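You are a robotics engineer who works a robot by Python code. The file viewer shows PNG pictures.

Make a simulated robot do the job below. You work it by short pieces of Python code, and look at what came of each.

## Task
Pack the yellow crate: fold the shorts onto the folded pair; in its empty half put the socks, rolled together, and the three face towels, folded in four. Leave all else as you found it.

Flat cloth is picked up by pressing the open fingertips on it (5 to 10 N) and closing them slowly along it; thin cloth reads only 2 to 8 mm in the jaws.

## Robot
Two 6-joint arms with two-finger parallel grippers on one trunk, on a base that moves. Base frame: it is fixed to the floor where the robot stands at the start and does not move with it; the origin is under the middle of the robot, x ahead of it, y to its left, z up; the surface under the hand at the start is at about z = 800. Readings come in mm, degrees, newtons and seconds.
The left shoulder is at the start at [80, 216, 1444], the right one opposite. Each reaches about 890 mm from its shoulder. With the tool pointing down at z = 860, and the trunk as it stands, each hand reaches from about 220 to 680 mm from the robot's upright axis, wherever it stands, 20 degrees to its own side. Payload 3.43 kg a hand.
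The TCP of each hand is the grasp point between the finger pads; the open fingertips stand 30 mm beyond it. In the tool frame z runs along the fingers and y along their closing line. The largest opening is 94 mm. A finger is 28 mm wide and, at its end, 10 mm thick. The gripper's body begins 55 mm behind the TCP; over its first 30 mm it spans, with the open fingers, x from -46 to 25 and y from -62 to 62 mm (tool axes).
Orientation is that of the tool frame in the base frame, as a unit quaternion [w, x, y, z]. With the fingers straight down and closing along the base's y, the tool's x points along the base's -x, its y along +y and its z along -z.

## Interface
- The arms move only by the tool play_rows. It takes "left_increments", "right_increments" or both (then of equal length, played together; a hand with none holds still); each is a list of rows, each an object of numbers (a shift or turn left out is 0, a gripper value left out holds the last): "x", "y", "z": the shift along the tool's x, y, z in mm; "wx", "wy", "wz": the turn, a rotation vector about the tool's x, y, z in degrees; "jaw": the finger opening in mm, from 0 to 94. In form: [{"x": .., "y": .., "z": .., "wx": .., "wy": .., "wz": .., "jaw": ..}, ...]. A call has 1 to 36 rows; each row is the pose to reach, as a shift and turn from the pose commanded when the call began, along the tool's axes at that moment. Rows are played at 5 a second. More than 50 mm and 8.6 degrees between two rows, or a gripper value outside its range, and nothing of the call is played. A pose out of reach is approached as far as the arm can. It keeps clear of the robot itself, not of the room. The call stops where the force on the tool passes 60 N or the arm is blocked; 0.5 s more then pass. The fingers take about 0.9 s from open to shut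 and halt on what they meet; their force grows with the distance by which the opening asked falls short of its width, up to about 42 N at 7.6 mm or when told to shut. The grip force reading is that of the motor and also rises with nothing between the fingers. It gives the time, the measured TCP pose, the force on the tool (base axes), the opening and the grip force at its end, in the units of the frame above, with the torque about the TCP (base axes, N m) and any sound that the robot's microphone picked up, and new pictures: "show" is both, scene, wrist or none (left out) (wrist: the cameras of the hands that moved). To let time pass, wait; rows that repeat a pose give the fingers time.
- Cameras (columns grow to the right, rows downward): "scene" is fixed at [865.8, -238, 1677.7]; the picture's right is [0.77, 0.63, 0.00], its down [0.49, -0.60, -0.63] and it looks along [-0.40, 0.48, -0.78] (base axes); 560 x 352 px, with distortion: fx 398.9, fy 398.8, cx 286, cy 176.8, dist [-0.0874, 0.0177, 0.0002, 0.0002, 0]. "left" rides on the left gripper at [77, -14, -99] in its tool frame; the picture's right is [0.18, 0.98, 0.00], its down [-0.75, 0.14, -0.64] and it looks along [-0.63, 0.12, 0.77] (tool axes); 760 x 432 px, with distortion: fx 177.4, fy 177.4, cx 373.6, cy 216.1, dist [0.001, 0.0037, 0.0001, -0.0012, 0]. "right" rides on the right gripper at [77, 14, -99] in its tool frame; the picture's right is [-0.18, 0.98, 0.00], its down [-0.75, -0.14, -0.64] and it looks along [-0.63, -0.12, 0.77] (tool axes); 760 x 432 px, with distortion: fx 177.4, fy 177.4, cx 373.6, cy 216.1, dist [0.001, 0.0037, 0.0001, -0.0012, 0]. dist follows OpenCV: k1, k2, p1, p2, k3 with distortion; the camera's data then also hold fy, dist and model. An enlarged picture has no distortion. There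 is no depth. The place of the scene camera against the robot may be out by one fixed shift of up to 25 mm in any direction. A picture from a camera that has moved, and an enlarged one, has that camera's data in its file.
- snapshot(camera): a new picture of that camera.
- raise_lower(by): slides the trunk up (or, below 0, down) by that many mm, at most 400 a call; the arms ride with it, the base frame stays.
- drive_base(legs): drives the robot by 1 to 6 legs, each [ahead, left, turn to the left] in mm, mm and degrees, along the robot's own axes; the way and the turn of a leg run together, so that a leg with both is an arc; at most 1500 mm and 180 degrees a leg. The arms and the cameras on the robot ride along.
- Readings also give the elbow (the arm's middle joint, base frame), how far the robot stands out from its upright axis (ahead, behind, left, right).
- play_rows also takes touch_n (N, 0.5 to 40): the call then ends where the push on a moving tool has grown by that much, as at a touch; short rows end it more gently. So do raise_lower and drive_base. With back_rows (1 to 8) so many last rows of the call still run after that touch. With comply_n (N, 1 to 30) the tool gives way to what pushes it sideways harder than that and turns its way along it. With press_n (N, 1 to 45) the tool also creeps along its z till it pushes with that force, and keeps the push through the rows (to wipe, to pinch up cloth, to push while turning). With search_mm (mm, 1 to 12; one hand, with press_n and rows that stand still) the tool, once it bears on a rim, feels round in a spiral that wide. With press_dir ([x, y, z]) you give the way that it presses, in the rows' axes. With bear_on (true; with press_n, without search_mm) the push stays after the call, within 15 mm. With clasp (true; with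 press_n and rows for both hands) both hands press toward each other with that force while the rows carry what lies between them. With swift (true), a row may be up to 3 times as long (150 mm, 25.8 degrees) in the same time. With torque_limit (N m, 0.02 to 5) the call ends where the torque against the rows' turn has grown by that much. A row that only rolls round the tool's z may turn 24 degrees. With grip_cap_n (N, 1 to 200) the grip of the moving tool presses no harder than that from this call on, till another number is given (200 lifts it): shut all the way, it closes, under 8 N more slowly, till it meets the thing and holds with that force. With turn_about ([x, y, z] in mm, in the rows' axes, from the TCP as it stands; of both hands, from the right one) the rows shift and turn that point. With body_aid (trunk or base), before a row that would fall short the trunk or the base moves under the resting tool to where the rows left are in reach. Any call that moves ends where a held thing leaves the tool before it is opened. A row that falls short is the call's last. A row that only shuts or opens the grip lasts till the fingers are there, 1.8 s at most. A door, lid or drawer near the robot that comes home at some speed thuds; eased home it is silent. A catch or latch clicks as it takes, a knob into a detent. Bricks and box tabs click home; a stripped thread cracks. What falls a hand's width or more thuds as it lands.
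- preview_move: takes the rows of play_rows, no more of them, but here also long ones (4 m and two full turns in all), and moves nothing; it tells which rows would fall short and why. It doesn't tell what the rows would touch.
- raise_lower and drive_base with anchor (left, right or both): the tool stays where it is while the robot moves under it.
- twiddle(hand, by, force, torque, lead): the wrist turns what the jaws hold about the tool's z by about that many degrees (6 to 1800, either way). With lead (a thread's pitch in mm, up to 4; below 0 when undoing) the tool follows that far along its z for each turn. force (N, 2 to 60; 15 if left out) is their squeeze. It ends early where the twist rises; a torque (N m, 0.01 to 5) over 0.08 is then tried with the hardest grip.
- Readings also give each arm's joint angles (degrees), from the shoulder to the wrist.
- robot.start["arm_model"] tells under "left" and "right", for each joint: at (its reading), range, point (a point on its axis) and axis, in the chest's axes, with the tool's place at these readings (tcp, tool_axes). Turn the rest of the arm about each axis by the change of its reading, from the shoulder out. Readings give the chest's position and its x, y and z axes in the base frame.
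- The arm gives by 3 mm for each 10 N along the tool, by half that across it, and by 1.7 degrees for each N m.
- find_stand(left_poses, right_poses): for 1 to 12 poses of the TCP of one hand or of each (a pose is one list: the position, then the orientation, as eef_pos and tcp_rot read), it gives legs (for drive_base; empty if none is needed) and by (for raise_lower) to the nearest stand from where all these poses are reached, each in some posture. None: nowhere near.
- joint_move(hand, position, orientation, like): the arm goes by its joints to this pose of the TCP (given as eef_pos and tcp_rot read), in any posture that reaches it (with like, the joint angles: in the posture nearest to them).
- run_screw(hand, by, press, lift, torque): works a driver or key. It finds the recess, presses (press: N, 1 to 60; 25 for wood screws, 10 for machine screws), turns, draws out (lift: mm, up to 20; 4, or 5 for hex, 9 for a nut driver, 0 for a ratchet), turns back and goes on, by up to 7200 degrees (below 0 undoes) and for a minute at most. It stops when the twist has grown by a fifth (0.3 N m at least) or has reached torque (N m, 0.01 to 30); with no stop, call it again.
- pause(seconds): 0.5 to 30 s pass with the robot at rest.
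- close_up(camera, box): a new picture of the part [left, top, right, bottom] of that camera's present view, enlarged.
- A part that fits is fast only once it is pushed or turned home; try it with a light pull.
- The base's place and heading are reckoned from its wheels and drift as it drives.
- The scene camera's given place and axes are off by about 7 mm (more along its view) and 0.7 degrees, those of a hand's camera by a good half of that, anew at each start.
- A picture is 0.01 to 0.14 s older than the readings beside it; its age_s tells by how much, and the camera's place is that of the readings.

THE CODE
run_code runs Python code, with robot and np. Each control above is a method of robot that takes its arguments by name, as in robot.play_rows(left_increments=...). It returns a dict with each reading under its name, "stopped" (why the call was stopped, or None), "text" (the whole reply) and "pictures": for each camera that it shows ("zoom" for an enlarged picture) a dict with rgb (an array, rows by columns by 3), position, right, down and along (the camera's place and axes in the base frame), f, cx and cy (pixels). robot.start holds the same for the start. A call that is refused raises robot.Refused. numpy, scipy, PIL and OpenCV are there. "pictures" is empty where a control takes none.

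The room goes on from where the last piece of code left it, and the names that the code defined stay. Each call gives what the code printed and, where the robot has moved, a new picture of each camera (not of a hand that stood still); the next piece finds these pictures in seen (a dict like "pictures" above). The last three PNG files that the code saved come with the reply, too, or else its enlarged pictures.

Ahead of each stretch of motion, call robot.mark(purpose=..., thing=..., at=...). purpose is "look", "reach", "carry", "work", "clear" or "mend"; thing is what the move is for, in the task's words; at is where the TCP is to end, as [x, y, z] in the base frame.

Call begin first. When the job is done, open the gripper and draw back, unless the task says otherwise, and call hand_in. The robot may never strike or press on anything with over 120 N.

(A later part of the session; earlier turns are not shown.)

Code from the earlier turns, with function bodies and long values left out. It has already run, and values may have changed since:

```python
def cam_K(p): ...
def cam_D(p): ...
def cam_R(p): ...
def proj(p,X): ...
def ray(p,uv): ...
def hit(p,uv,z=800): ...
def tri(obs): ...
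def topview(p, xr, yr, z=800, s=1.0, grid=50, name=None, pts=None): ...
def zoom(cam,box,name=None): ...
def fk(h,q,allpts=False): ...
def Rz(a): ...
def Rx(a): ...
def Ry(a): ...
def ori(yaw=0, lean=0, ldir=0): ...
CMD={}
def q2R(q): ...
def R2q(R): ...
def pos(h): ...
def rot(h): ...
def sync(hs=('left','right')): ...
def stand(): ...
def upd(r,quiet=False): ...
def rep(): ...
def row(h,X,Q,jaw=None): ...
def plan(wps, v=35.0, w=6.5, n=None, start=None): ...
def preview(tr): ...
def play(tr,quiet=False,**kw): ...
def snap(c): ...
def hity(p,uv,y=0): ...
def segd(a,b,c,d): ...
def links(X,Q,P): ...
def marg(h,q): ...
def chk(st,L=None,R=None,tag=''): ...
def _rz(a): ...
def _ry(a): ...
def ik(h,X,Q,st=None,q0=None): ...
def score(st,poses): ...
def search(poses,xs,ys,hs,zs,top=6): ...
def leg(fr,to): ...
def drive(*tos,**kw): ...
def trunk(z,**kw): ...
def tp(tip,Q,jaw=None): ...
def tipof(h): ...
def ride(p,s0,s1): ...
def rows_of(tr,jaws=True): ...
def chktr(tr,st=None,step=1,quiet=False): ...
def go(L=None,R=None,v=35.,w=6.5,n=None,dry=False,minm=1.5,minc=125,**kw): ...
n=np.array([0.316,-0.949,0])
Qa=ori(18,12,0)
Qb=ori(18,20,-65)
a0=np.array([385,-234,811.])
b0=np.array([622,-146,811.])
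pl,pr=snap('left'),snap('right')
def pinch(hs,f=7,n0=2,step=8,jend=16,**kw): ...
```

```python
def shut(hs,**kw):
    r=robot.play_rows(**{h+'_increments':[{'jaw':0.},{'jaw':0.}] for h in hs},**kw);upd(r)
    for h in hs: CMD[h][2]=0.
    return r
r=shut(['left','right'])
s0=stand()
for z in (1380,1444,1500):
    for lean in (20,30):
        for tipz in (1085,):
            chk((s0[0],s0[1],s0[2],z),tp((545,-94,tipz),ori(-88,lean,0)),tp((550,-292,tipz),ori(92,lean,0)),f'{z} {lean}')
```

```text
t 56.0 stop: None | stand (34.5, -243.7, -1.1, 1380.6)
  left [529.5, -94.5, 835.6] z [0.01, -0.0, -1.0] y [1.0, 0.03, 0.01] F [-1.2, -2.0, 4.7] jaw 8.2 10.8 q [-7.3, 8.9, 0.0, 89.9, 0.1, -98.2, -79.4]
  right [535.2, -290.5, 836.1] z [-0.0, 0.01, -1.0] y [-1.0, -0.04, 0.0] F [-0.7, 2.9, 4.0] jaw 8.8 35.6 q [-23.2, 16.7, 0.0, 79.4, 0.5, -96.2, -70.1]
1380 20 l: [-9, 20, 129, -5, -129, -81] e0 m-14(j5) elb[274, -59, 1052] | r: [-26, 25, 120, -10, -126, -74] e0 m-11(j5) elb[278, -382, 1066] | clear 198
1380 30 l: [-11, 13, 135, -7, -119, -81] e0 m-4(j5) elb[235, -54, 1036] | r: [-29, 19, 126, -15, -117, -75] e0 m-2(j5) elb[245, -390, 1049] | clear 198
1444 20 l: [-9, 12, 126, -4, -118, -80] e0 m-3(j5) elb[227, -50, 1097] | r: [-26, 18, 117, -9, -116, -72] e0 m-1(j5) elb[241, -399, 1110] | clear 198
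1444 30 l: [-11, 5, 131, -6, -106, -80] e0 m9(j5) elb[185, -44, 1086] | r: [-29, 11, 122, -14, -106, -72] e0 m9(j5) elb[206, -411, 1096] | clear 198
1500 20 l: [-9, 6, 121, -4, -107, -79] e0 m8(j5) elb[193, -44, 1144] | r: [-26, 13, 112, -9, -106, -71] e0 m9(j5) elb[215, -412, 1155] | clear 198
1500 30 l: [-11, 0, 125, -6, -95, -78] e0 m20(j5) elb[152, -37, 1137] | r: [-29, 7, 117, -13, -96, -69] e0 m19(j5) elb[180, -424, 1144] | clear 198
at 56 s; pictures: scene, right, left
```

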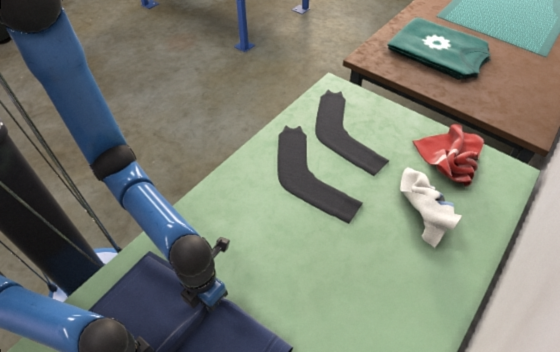

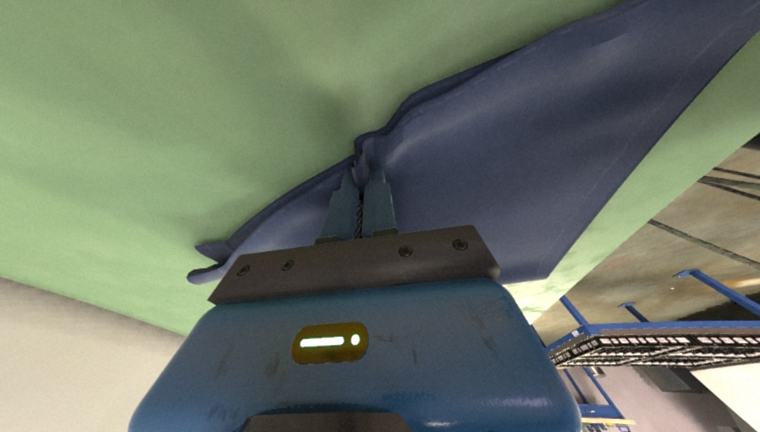

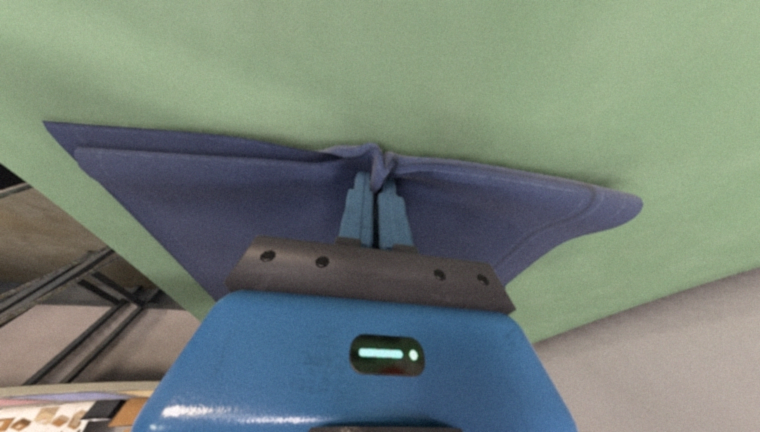

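```python
robot.mark(purpose='carry',thing='shorts',at=[380,-830,850])
r=trunk(1470)
zoom('left',[180,60,580,290],'a.png');zoom('right',[170,60,570,290],'b.png');
```

```text
t 57.7 stop: None | stand (34.5, -243.7, -1.1, 1470.3)
  left [530.0, -93.3, 922.4] z [0.01, -0.0, -1.0] y [1.0, 0.03, 0.01] F [-3.7, -2.9, -0.8] jaw 6.8 5.6 q [-7.1, 8.9, 0.0, 89.5, 0.1, -97.9, -79.6]
  right [535.7, -290.5, 922.5] z [-0.01, 0.01, -1.0] y [-1.0, -0.04, 0.01] F [-0.3, 2.2, -2.1] jaw 8.5 34.4 q [-23.3, 16.7, 0.0, 78.8, 0.3, -95.7, -70.1]
at 58 s; pictures: scene, right, left, a.png, b.png
```

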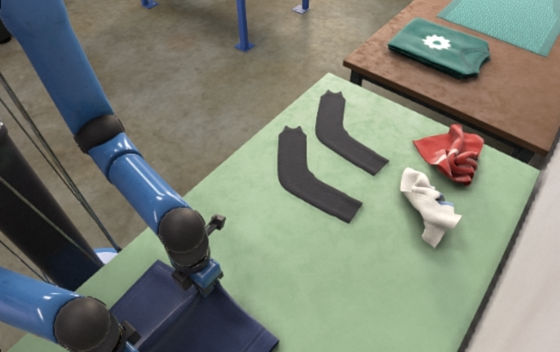

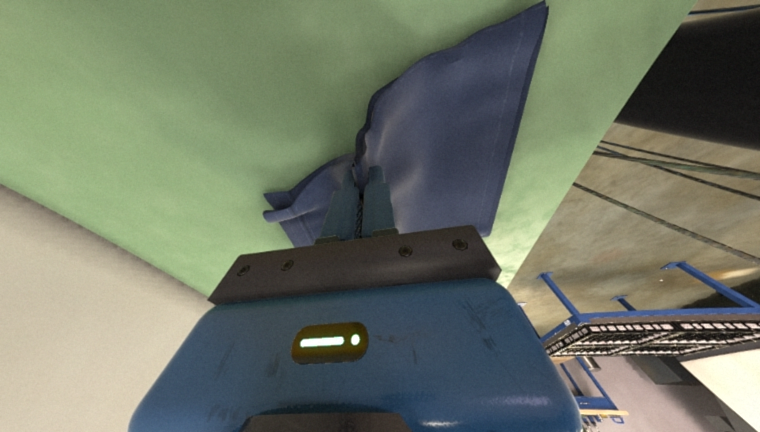

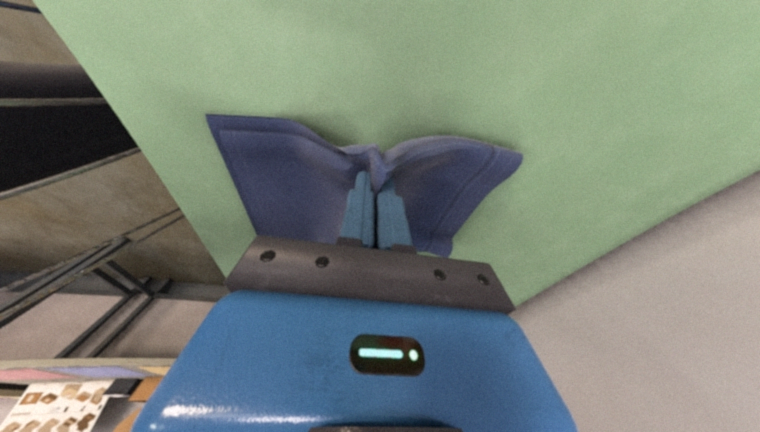

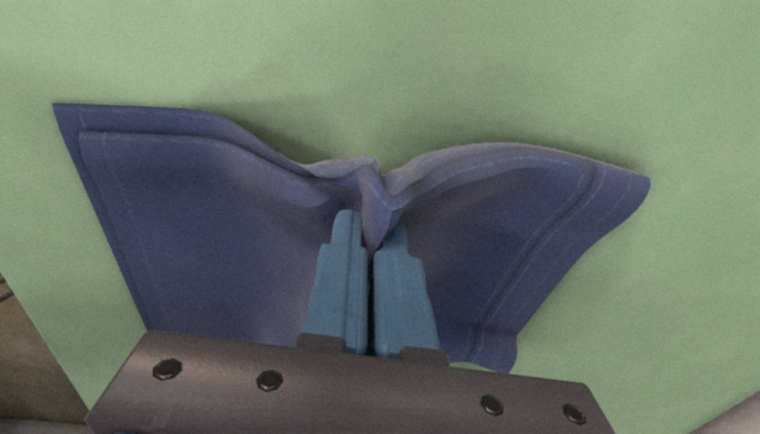

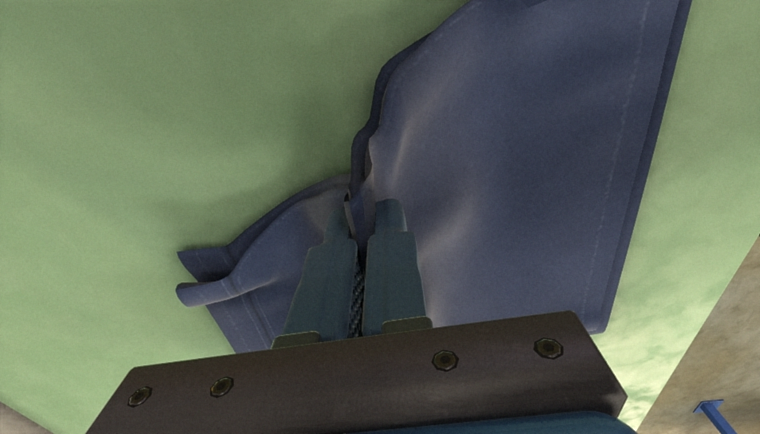

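```python
r=go(L=[tp((560,-94,1088),ori(-88,28,0))],R=[tp((567,-291,1088),ori(92,28,0))],v=25)
zoom('left',[180,20,580,250],'a.png');zoom('right',[170,20,570,250],'b.png');
```

```text
N 10 margin(deg,joint,row) {'left': (11.4, 5, 9), 'right': (11.9, 5, 9)} clear (197, 5) elbow z 1113 max dq 5 q end {'left': [-10, 6, 0, 125, -5, -104, -80], 'right': [-27, 13, 0, 116, -12, -103, -71]}
t 60.8 stop: None | stand (34.5, -243.7, -1.1, 1470.3)
  left [546.1, -95.6, 1115.3] z [0.46, 0.0, -0.89] y [0.89, 0.03, 0.46] F [-2.3, -0.9, -2.1] jaw 6.8 5.9 q [-9.7, 5.9, 0.0, 125.7, -5.4, -104.3, -79.9]
  right [551.9, -291.5, 1115.3] z [0.47, 0.0, -0.88] y [-0.88, -0.04, -0.47] F [-0.7, -0.8, -1.7] jaw 8.2 33.5 q [-27.8, 12.6, 0.0, 116.6, -12.3, -103.3, -71.2]
at 61 s; pictures: scene, right, left, a.png, b.png
```

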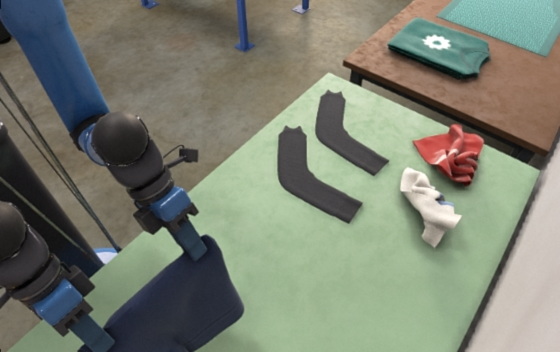

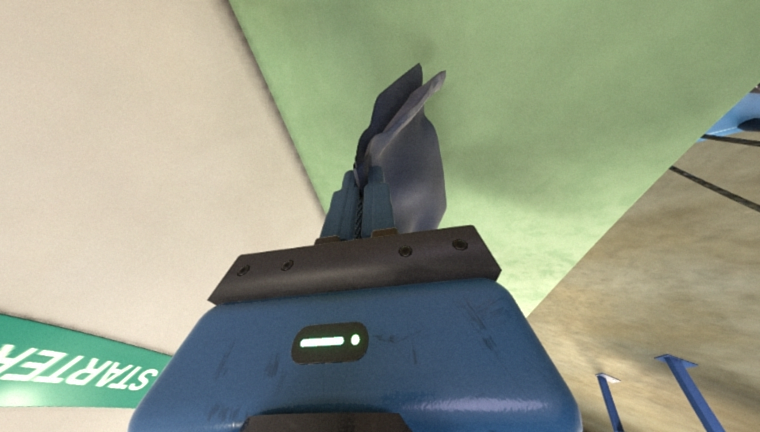

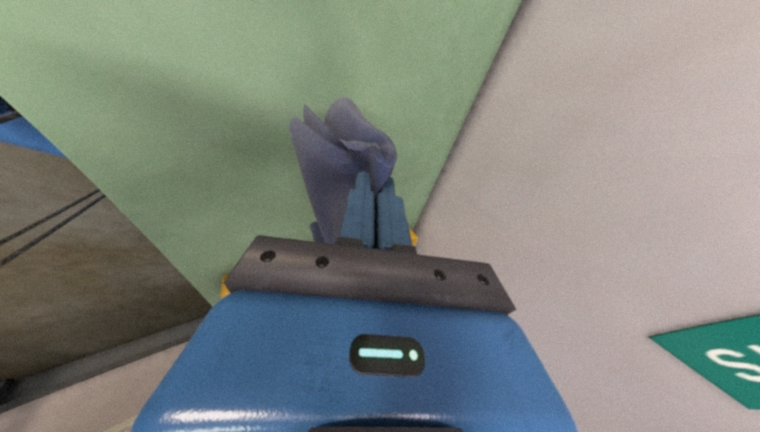

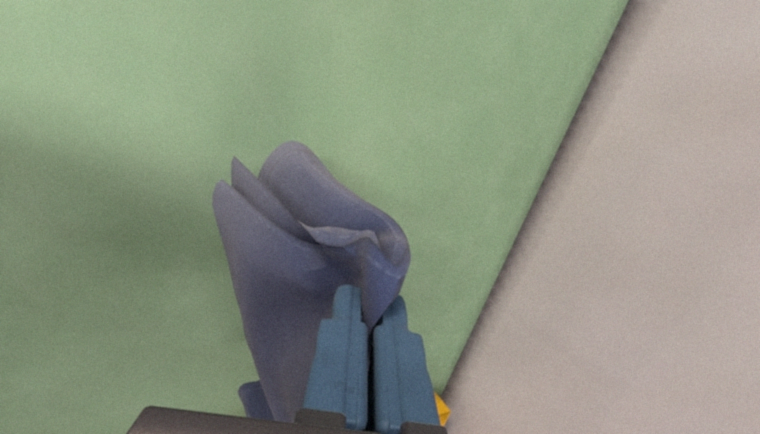

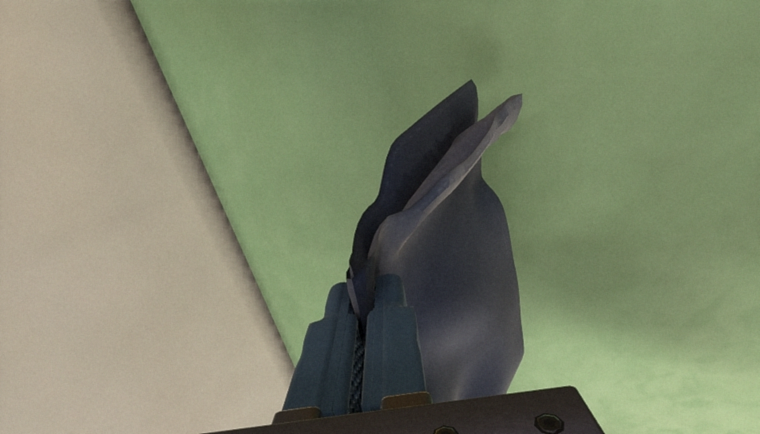

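```python
Sc=snap('scene');pl,pr=snap('left'),snap('right')
print(tri([(Sc,(241,314)),(pl,(342,99))]))
print(hit(pr,[(420,63),(444,71)],870), hit(pl,[(292,121),(305,105)],870))
r=trunk(1495)
r=drive((35,-780,0))
pl,pr=snap('left'),snap('right')
topview(pl,(250,1050),(-1100,-450),z=815,s=1.2,name='b.png');topview(pr,(250,1050),(-1100,-450),z=815,s=1.2,name='c.png');
```

```text
(array([610.4, -71. , 864.3]), [2.0, 2.0])
[[ 593.6 -362.7  870. ]
 [ 559.6 -349.5  870. ]] [[ 531.  -109.3  870. ]
 [ 551.1  -84.7  870. ]]
t 65.0 stop: None | stand (34.5, -243.7, -1.1, 1494.5)
  left [546.0, -95.7, 1139.2] z [0.46, 0.0, -0.89] y [0.89, 0.03, 0.46] F [-3.5, -0.8, 0.7] jaw 6.8 5.9 q [-9.7, 5.9, 0.0, 125.7, -5.4, -104.3, -79.8]
  right [552.0, -292.2, 1139.7] z [0.47, 0.0, -0.88] y [-0.88, -0.04, -0.47] F [-0.5, -0.2, -1.8] jaw 8.2 33.1 q [-27.7, 12.6, 0.0, 116.6, -12.3, -103.3, -71.3]
t 68.6 stop: None | stand (33.1, -788.1, 0.1, 1494.5)
  left [540.7, -625.1, 1139.4] z [0.47, 0.01, -0.89] y [0.88, 0.05, 0.47] F [-2.5, -0.8, -3.0] jaw 6.8 6.1 q [-9.7, 5.9, 0.0, 125.7, -5.4, -104.3, -79.9]
  right [550.9, -821.4, 1140.2] z [0.47, 0.01, -0.88] y [-0.88, -0.06, -0.47] F [-0.5, -0.3, -2.5] jaw 8.2 33.3 q [-27.7, 12.6, 0.0, 116.6, -12.3, -103.4, -71.3]
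at 69 s; pictures: scene, right, left, b.png, c.png
```

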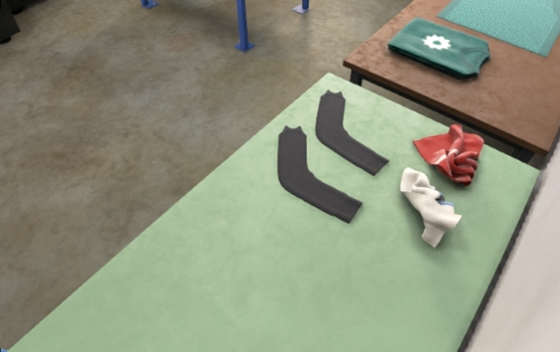

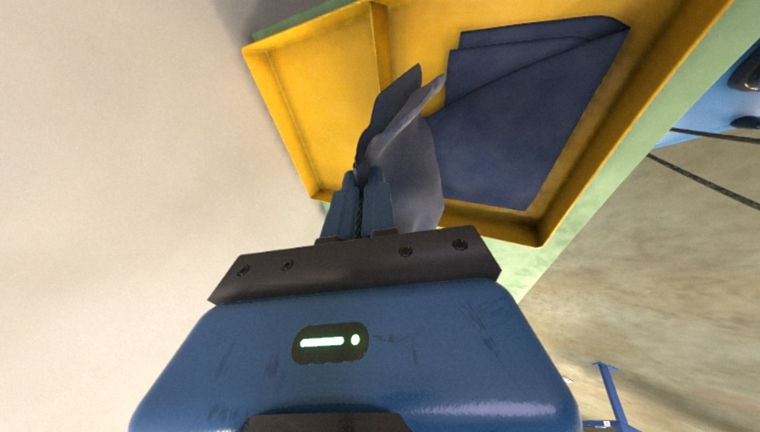

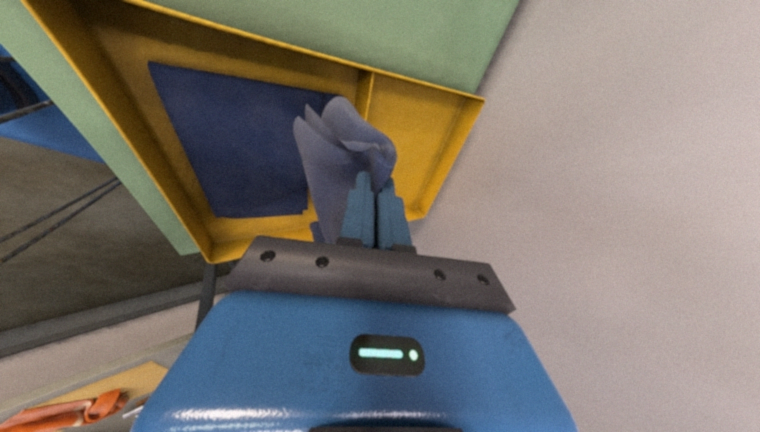

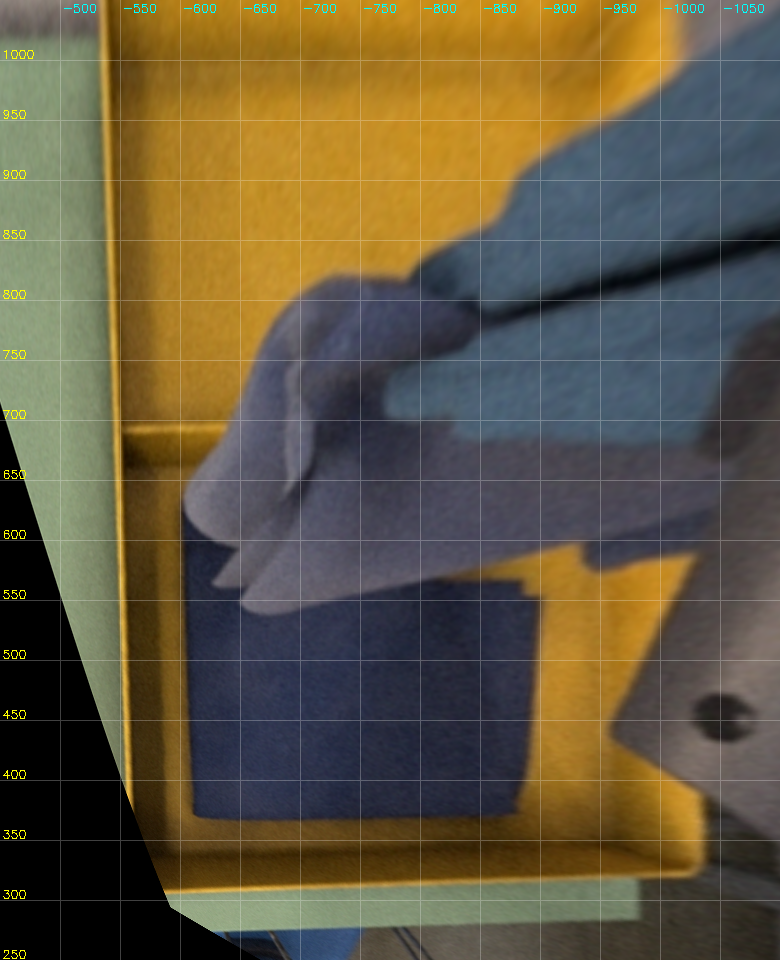

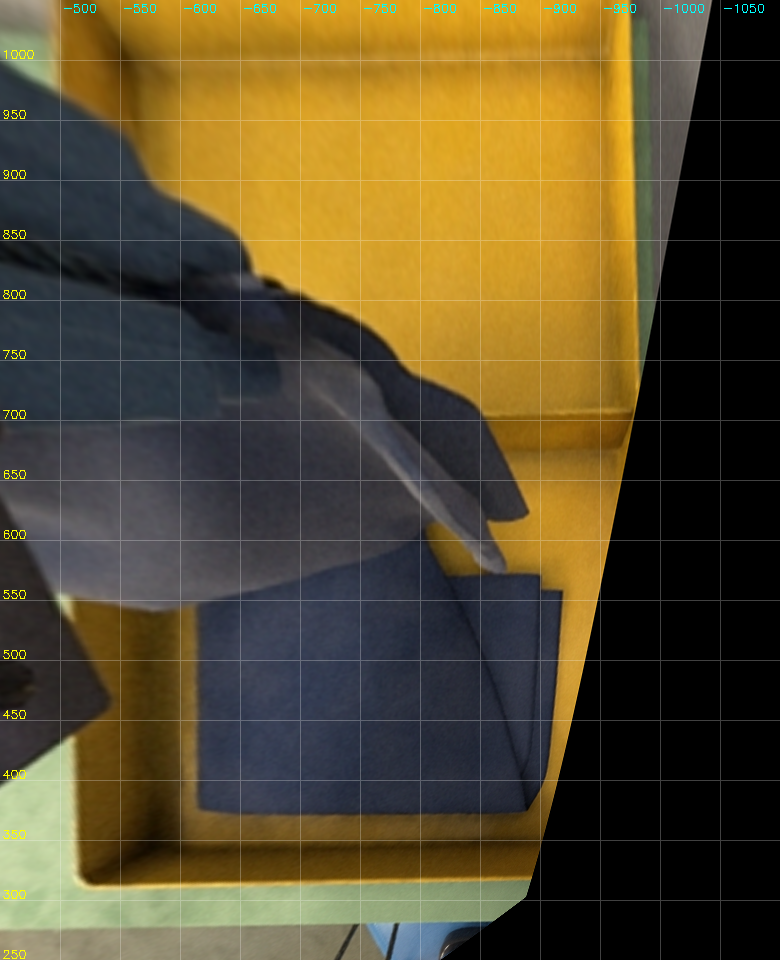

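```python
yl,yr=-646,-843
QL,QR=ori(-89,30,0),ori(91,30,0)
path=[(595,1062),(572,1025),(530,982)]
r=go(L=[tp((x,yl,z),QL) for x,z in path],R=[tp((x+3,yr,z),QR) for x,z in path],v=18)
```

```text
N 12 margin(deg,joint,row) {'left': (12.2, 5, 0), 'right': (12.9, 5, 0)} clear (197, 3) elbow z 1130 max dq 3 q end {'left': [-14, -7, 0, 113, -7, -77, -75], 'right': [-28, -2, 0, 108, -14, -80, -64]}
t 73.8 stop: None | stand (33.1, -788.6, 0.1, 1494.5)
  left [515.5, -648.3, 1008.1] z [0.5, 0.0, -0.87] y [0.87, 0.01, 0.5] F [-1.7, -1.1, 0.6] jaw 6.8 6.0 q [-14.1, -6.8, 0.0, 113.5, -7.3, -77.7, -75.3]
  right [518.4, -845.1, 1008.2] z [0.5, 0.0, -0.87] y [-0.87, -0.02, -0.5] F [0.3, 0.1, -0.2] jaw 8.2 34.1 q [-27.8, -1.7, 0.0, 108.2, -13.7, -79.7, -64.0]
at 74 s; pictures: scene, right, left
```

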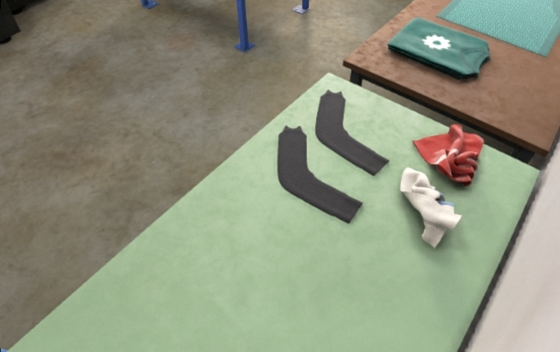

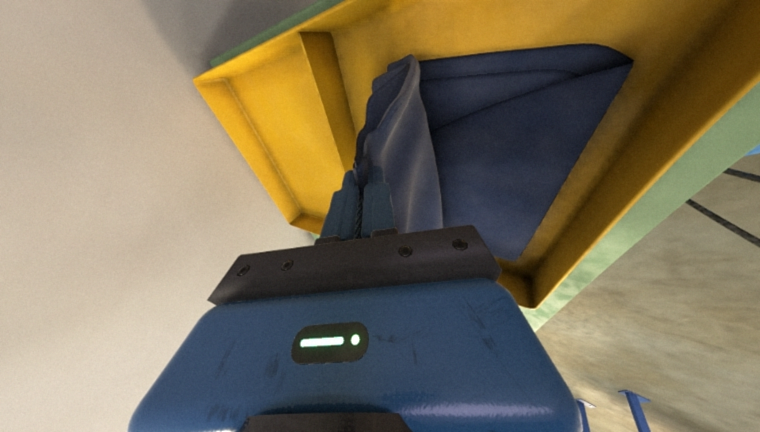

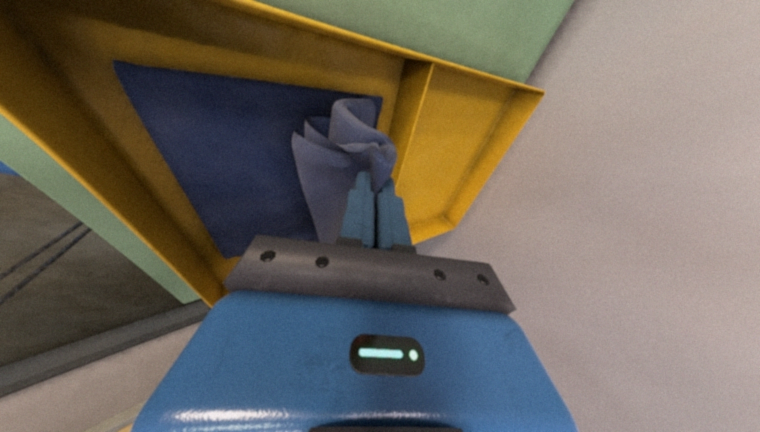

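```python
QL,QR=ori(-89,33,0),ori(91,33,0)
path=[(470,920),(420,862),(398,830)]
r=go(L=[tp((x,yl,z),QL) for x,z in path],R=[tp((x+3,yr,z),QR) for x,z in path],v=18)
pl,pr=snap('left'),snap('right')
```

```text
N 13 margin(deg,joint,row) {'left': (33.6, 3, 0), 'right': (36.2, 5, 0)} clear (197, 0) elbow z 1130 max dq 3 q end {'left': [-25, -25, 0, 99, -19, -45, -54], 'right': [-45, -17, 0, 94, -28, -55, -34]}
t 77.1 stop: None | stand (33.1, -788.6, 0.1, 1494.8)
  left [381.0, -647.7, 858.6] z [0.55, -0.0, -0.83] y [0.83, 0.01, 0.55] F [0.4, -1.8, 9.6] jaw 7.8 10.1 q [-25.7, -25.6, 0.0, 99.7, -19.7, -44.9, -53.3]
  right [385.5, -842.1, 859.9] z [0.56, 0.01, -0.83] y [-0.83, -0.02, -0.56] F [1.4, 2.4, 11.1] jaw 8.2 33.4 q [-45.2, -17.9, 0.0, 94.6, -28.4, -54.5, -33.8]
at 77 s; pictures: scene, right, left
```

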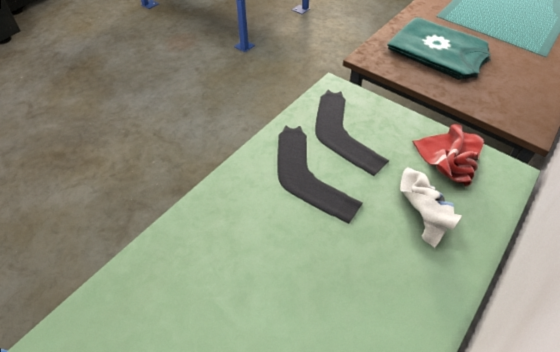

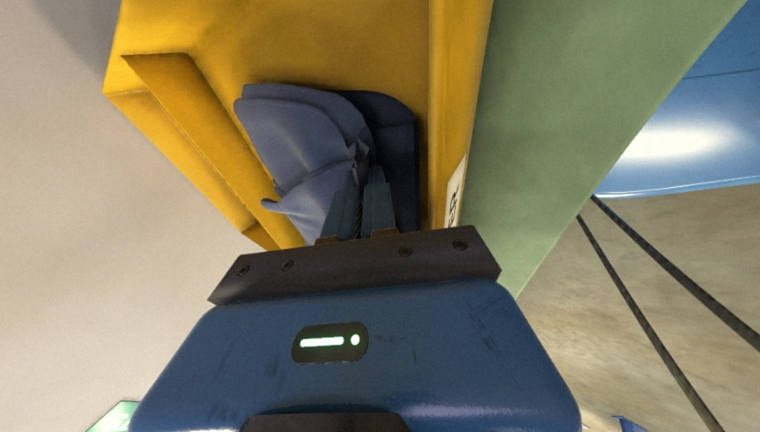

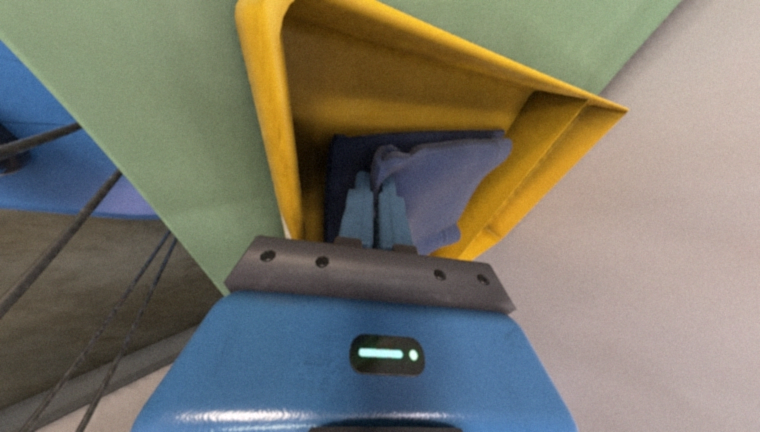

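```python
robot.mark(purpose='clear',thing='shorts',at=[420,-880,1030])
a,b=CMD['right'][0].copy(),CMD['left'][0].copy()
go(L=[(b+[-3,0,12],None,30)],R=[(a+[-3,0,12],None,30)],n=4,quiet=True)
r=go(L=[(b+[-22,0,50],None,34),((440,-590,1030),ori(-40,8,0),60)],R=[(a+[-22,0,50],None,34),((440,-870,1030),ori(40,8,0),60)],v=35,w=7.5)
pl,pr=snap('left'),snap('right')
topview(pl,(250,750),(-1050,-500),z=835,s=1.4,name='b.png');topview(pr,(250,750),(-1050,-500),z=835,s=1.4,name='c.png');
```

```text
N 11 margin(deg,joint,row) {'left': (7.6, 5, 10), 'right': (7.1, 5, 10)} clear (188, 3) elbow z 1130 max dq 8 q end {'left': [-3, -6, 0, 122, 0, -107, -37], 'right': [-24, -2, 0, 117, -3, -108, -17]}
t 81.7 stop: None | stand (33.0, -788.6, 0.1, 1494.5)
  left [439.7, -591.8, 1030.8] z [0.14, 0.0, -0.99] y [0.64, 0.76, 0.09] F [-1.9, 1.4, 0.0] jaw 59.8 0.0 q [-3.6, -6.5, 0.0, 122.0, -0.7, -107.5, -36.8]
  right [440.2, -871.4, 1030.4] z [0.14, 0.0, -0.99] y [-0.64, 0.77, -0.09] F [-0.8, -0.5, -1.5] jaw 59.8 0.0 q [-24.0, -2.1, 0.0, 117.4, -3.3, -107.9, -17.2]
at 82 s; pictures: scene, right, left, b.png, c.png
```

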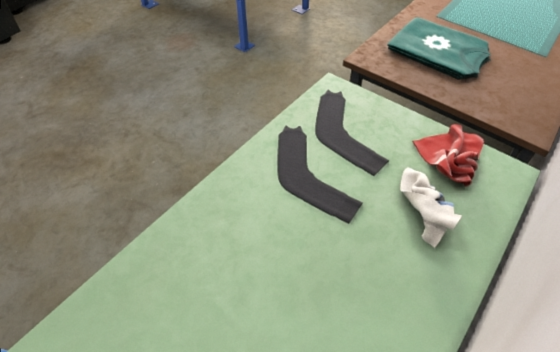

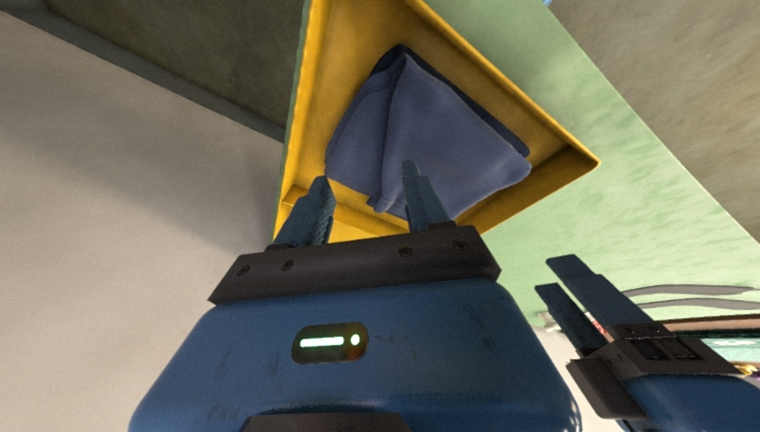

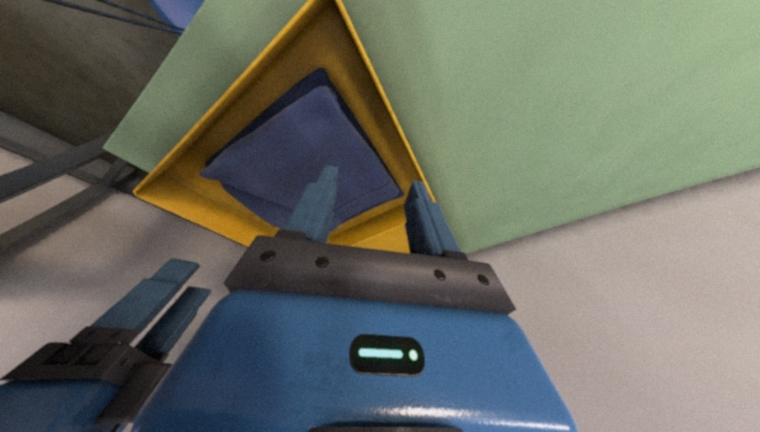

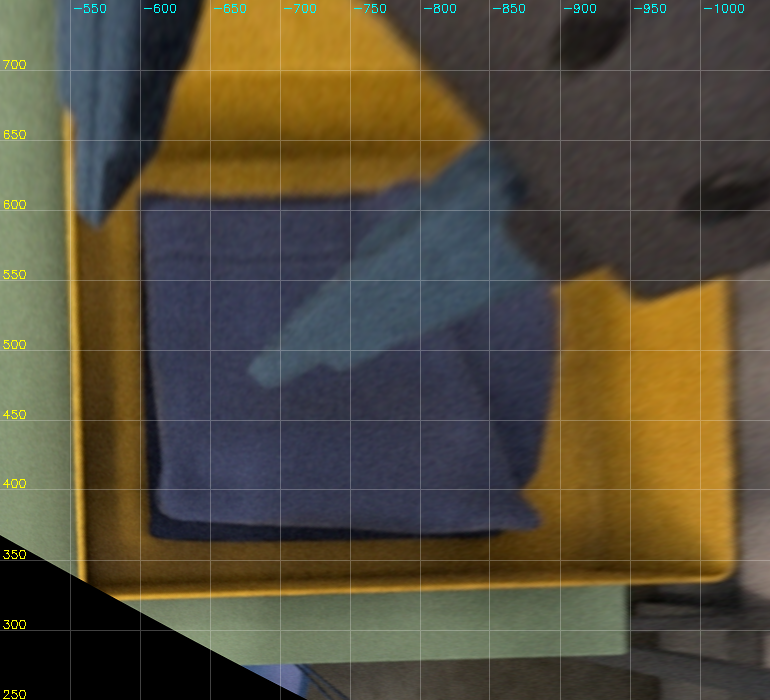

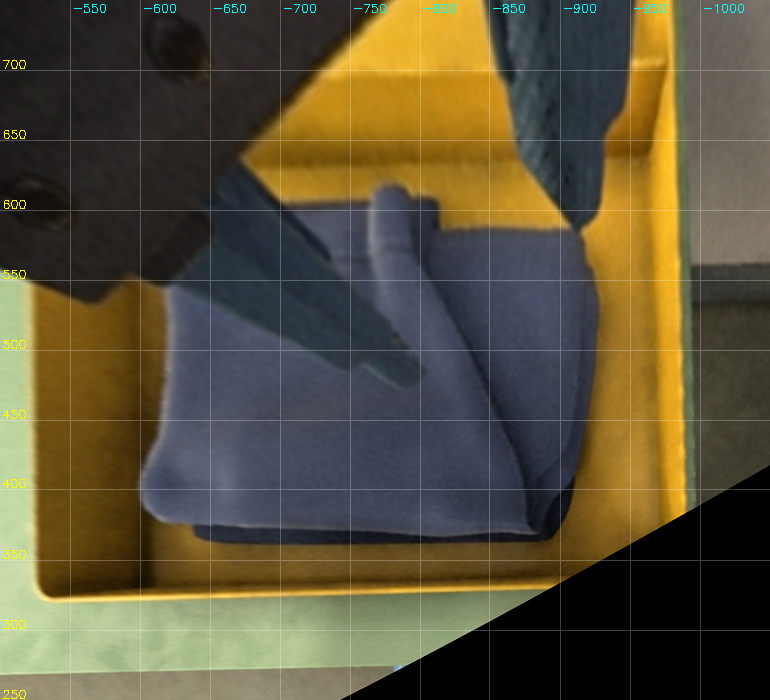

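```python
zoom('right',[300,30,560,240],'a.png')
z1=zoom('scene',[265,80,400,230],'b.png')
topview(z1,(230,700),(220,780),z=802,s=1.8,name='c.png');
```

```text
at 82 s; pictures: a.png, b.png, c.png
```

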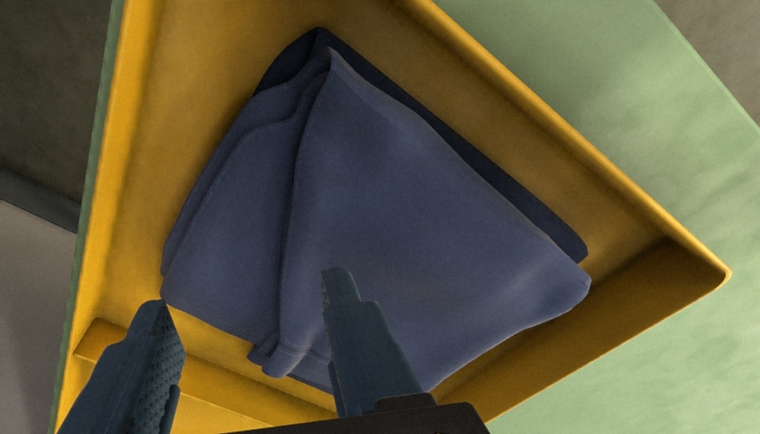

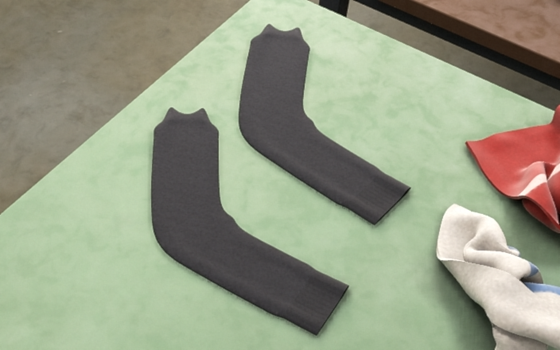

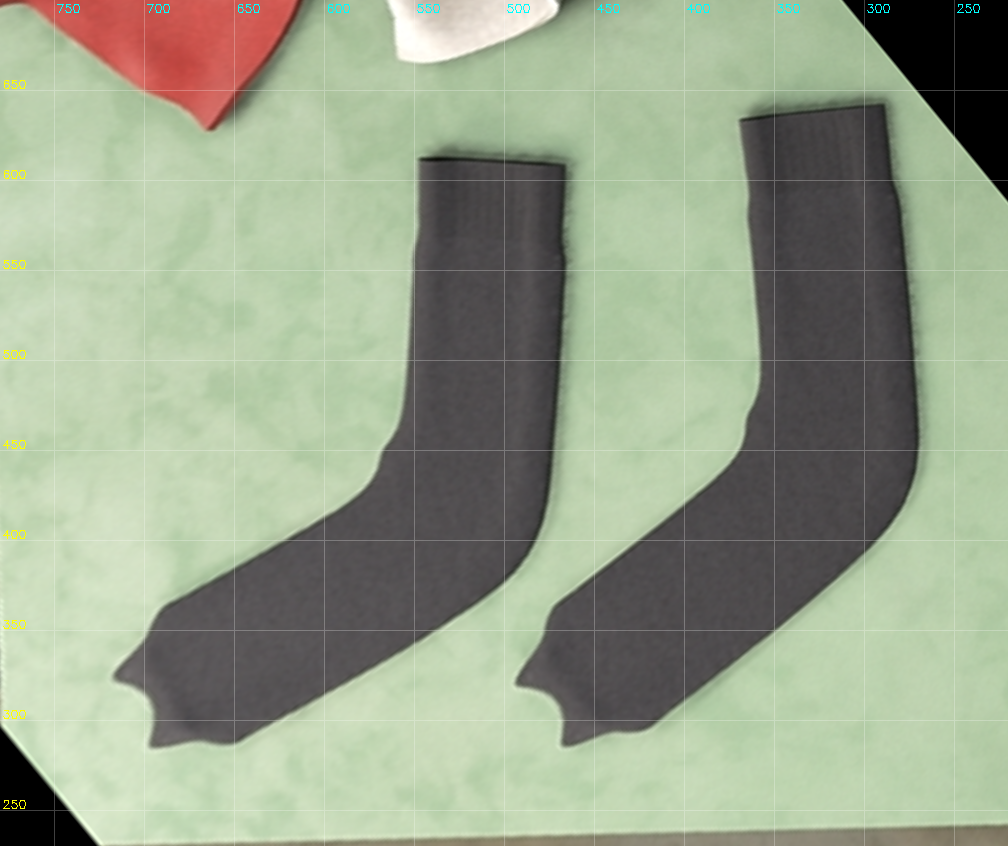

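```python
def u(az): return np.array([np.cos(np.radians(az)),np.sin(np.radians(az)),0])
def stroke_ori(phi,lean):
    # closing line along phi, camera on the right-hand side of the rolling direction; lean>0: fingers point along phi
    return ori(phi+90,lean,phi)
print(stroke_ori(-50,0)[:,0],stroke_ori(-50,0)[:,1],stroke_ori(-50,50)[:,2])
poses=[(((325,660,832),ori(30)),((580,508,832),ori(87))),
       (((325,440,836),ori(39)),((608,327,836),ori(96))),
       (tp((300,410,910),ori(39,15,0)),tp((585,290,910),ori(96,10,0)))]
search(poses,(20,50),range(260,520,20),range(-5,25,5),range(1380,1500,20))
rp=[(None,tp((x,y,z),stroke_ori(ph,l))) for (x,y,ph) in((340,430,-50),(370,400,-30)) for l,z in((55,820),(0,850),(-62,835))]
search(rp,(20,50),range(160,520,20),range(-5,25,5),range(1380,1510,20))
search(poses+rp,(20,50),range(200,520,20),range(-5,25,5),range(1380,1510,20))
```

```text
[-0.8 -0.6  0. ] [-0.6  0.8  0. ] [ 0.5 -0.6 -0.6]
14.9 (50, 360, 20, 1440)
14.2 (50, 340, 20, 1440)
13.7 (50, 380, 10, 1420)
13.6 (50, 360, 20, 1460)
13.6 (50, 360, 15, 1420)
13.3 (20, 360, 20, 1420)
10.7 (50, 380, 20, 1500)
10.2 (50, 360, 15, 1480)
10.1 (50, 380, 10, 1480)
10.1 (50, 340, 20, 1480)
10.0 (50, 360, 5, 1460)
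9.9 (20, 360, 20, 1480)
8.8 (50, 380, 20, 1500)
8.6 (50, 400, 20, 1500)
8.1 (50, 360, 20, 1480)
8.0 (50, 380, 15, 1480)
7.5 (50, 300, 20, 1440)
7.4 (50, 320, 20, 1460)
at 82 s; pictures: none, as the robot has not moved
```

```python
robot.mark(purpose='reach',thing='socks',at=[325,660,835])
r=drive((25,100,0),(45,365,17))
Sc=snap('scene');pl,pr=snap('left'),snap('right')
topview(Sc,(230,900),(150,850),z=802,s=1.2,name='a.png');topview(pl,(230,900),(150,850),z=802,s=1.2,name='b.png');topview(pr,(230,900),(150,850),z=802,s=1.2,name='c.png');
```

```text
t 89.3 stop: None | stand (53.6, 362.1, 16.5, 1494.5)
  left [385.4, 668.2, 1030.1] z [0.13, 0.04, -0.99] y [0.4, 0.91, 0.09] F [-2.1, -0.7, -0.4] jaw 59.8 0.0 q [-3.6, -6.6, 0.0, 122.1, -0.7, -107.5, -36.8]
  right [465.9, 400.3, 1030.0] z [0.13, 0.04, -0.99] y [-0.83, 0.55, -0.09] F [-0.1, -0.4, -0.6] jaw 59.8 0.0 q [-24.0, -2.1, 0.0, 117.4, -3.3, -107.8, -17.2]
at 89 s; pictures: scene, right, left, a.png, b.png, c.png
```

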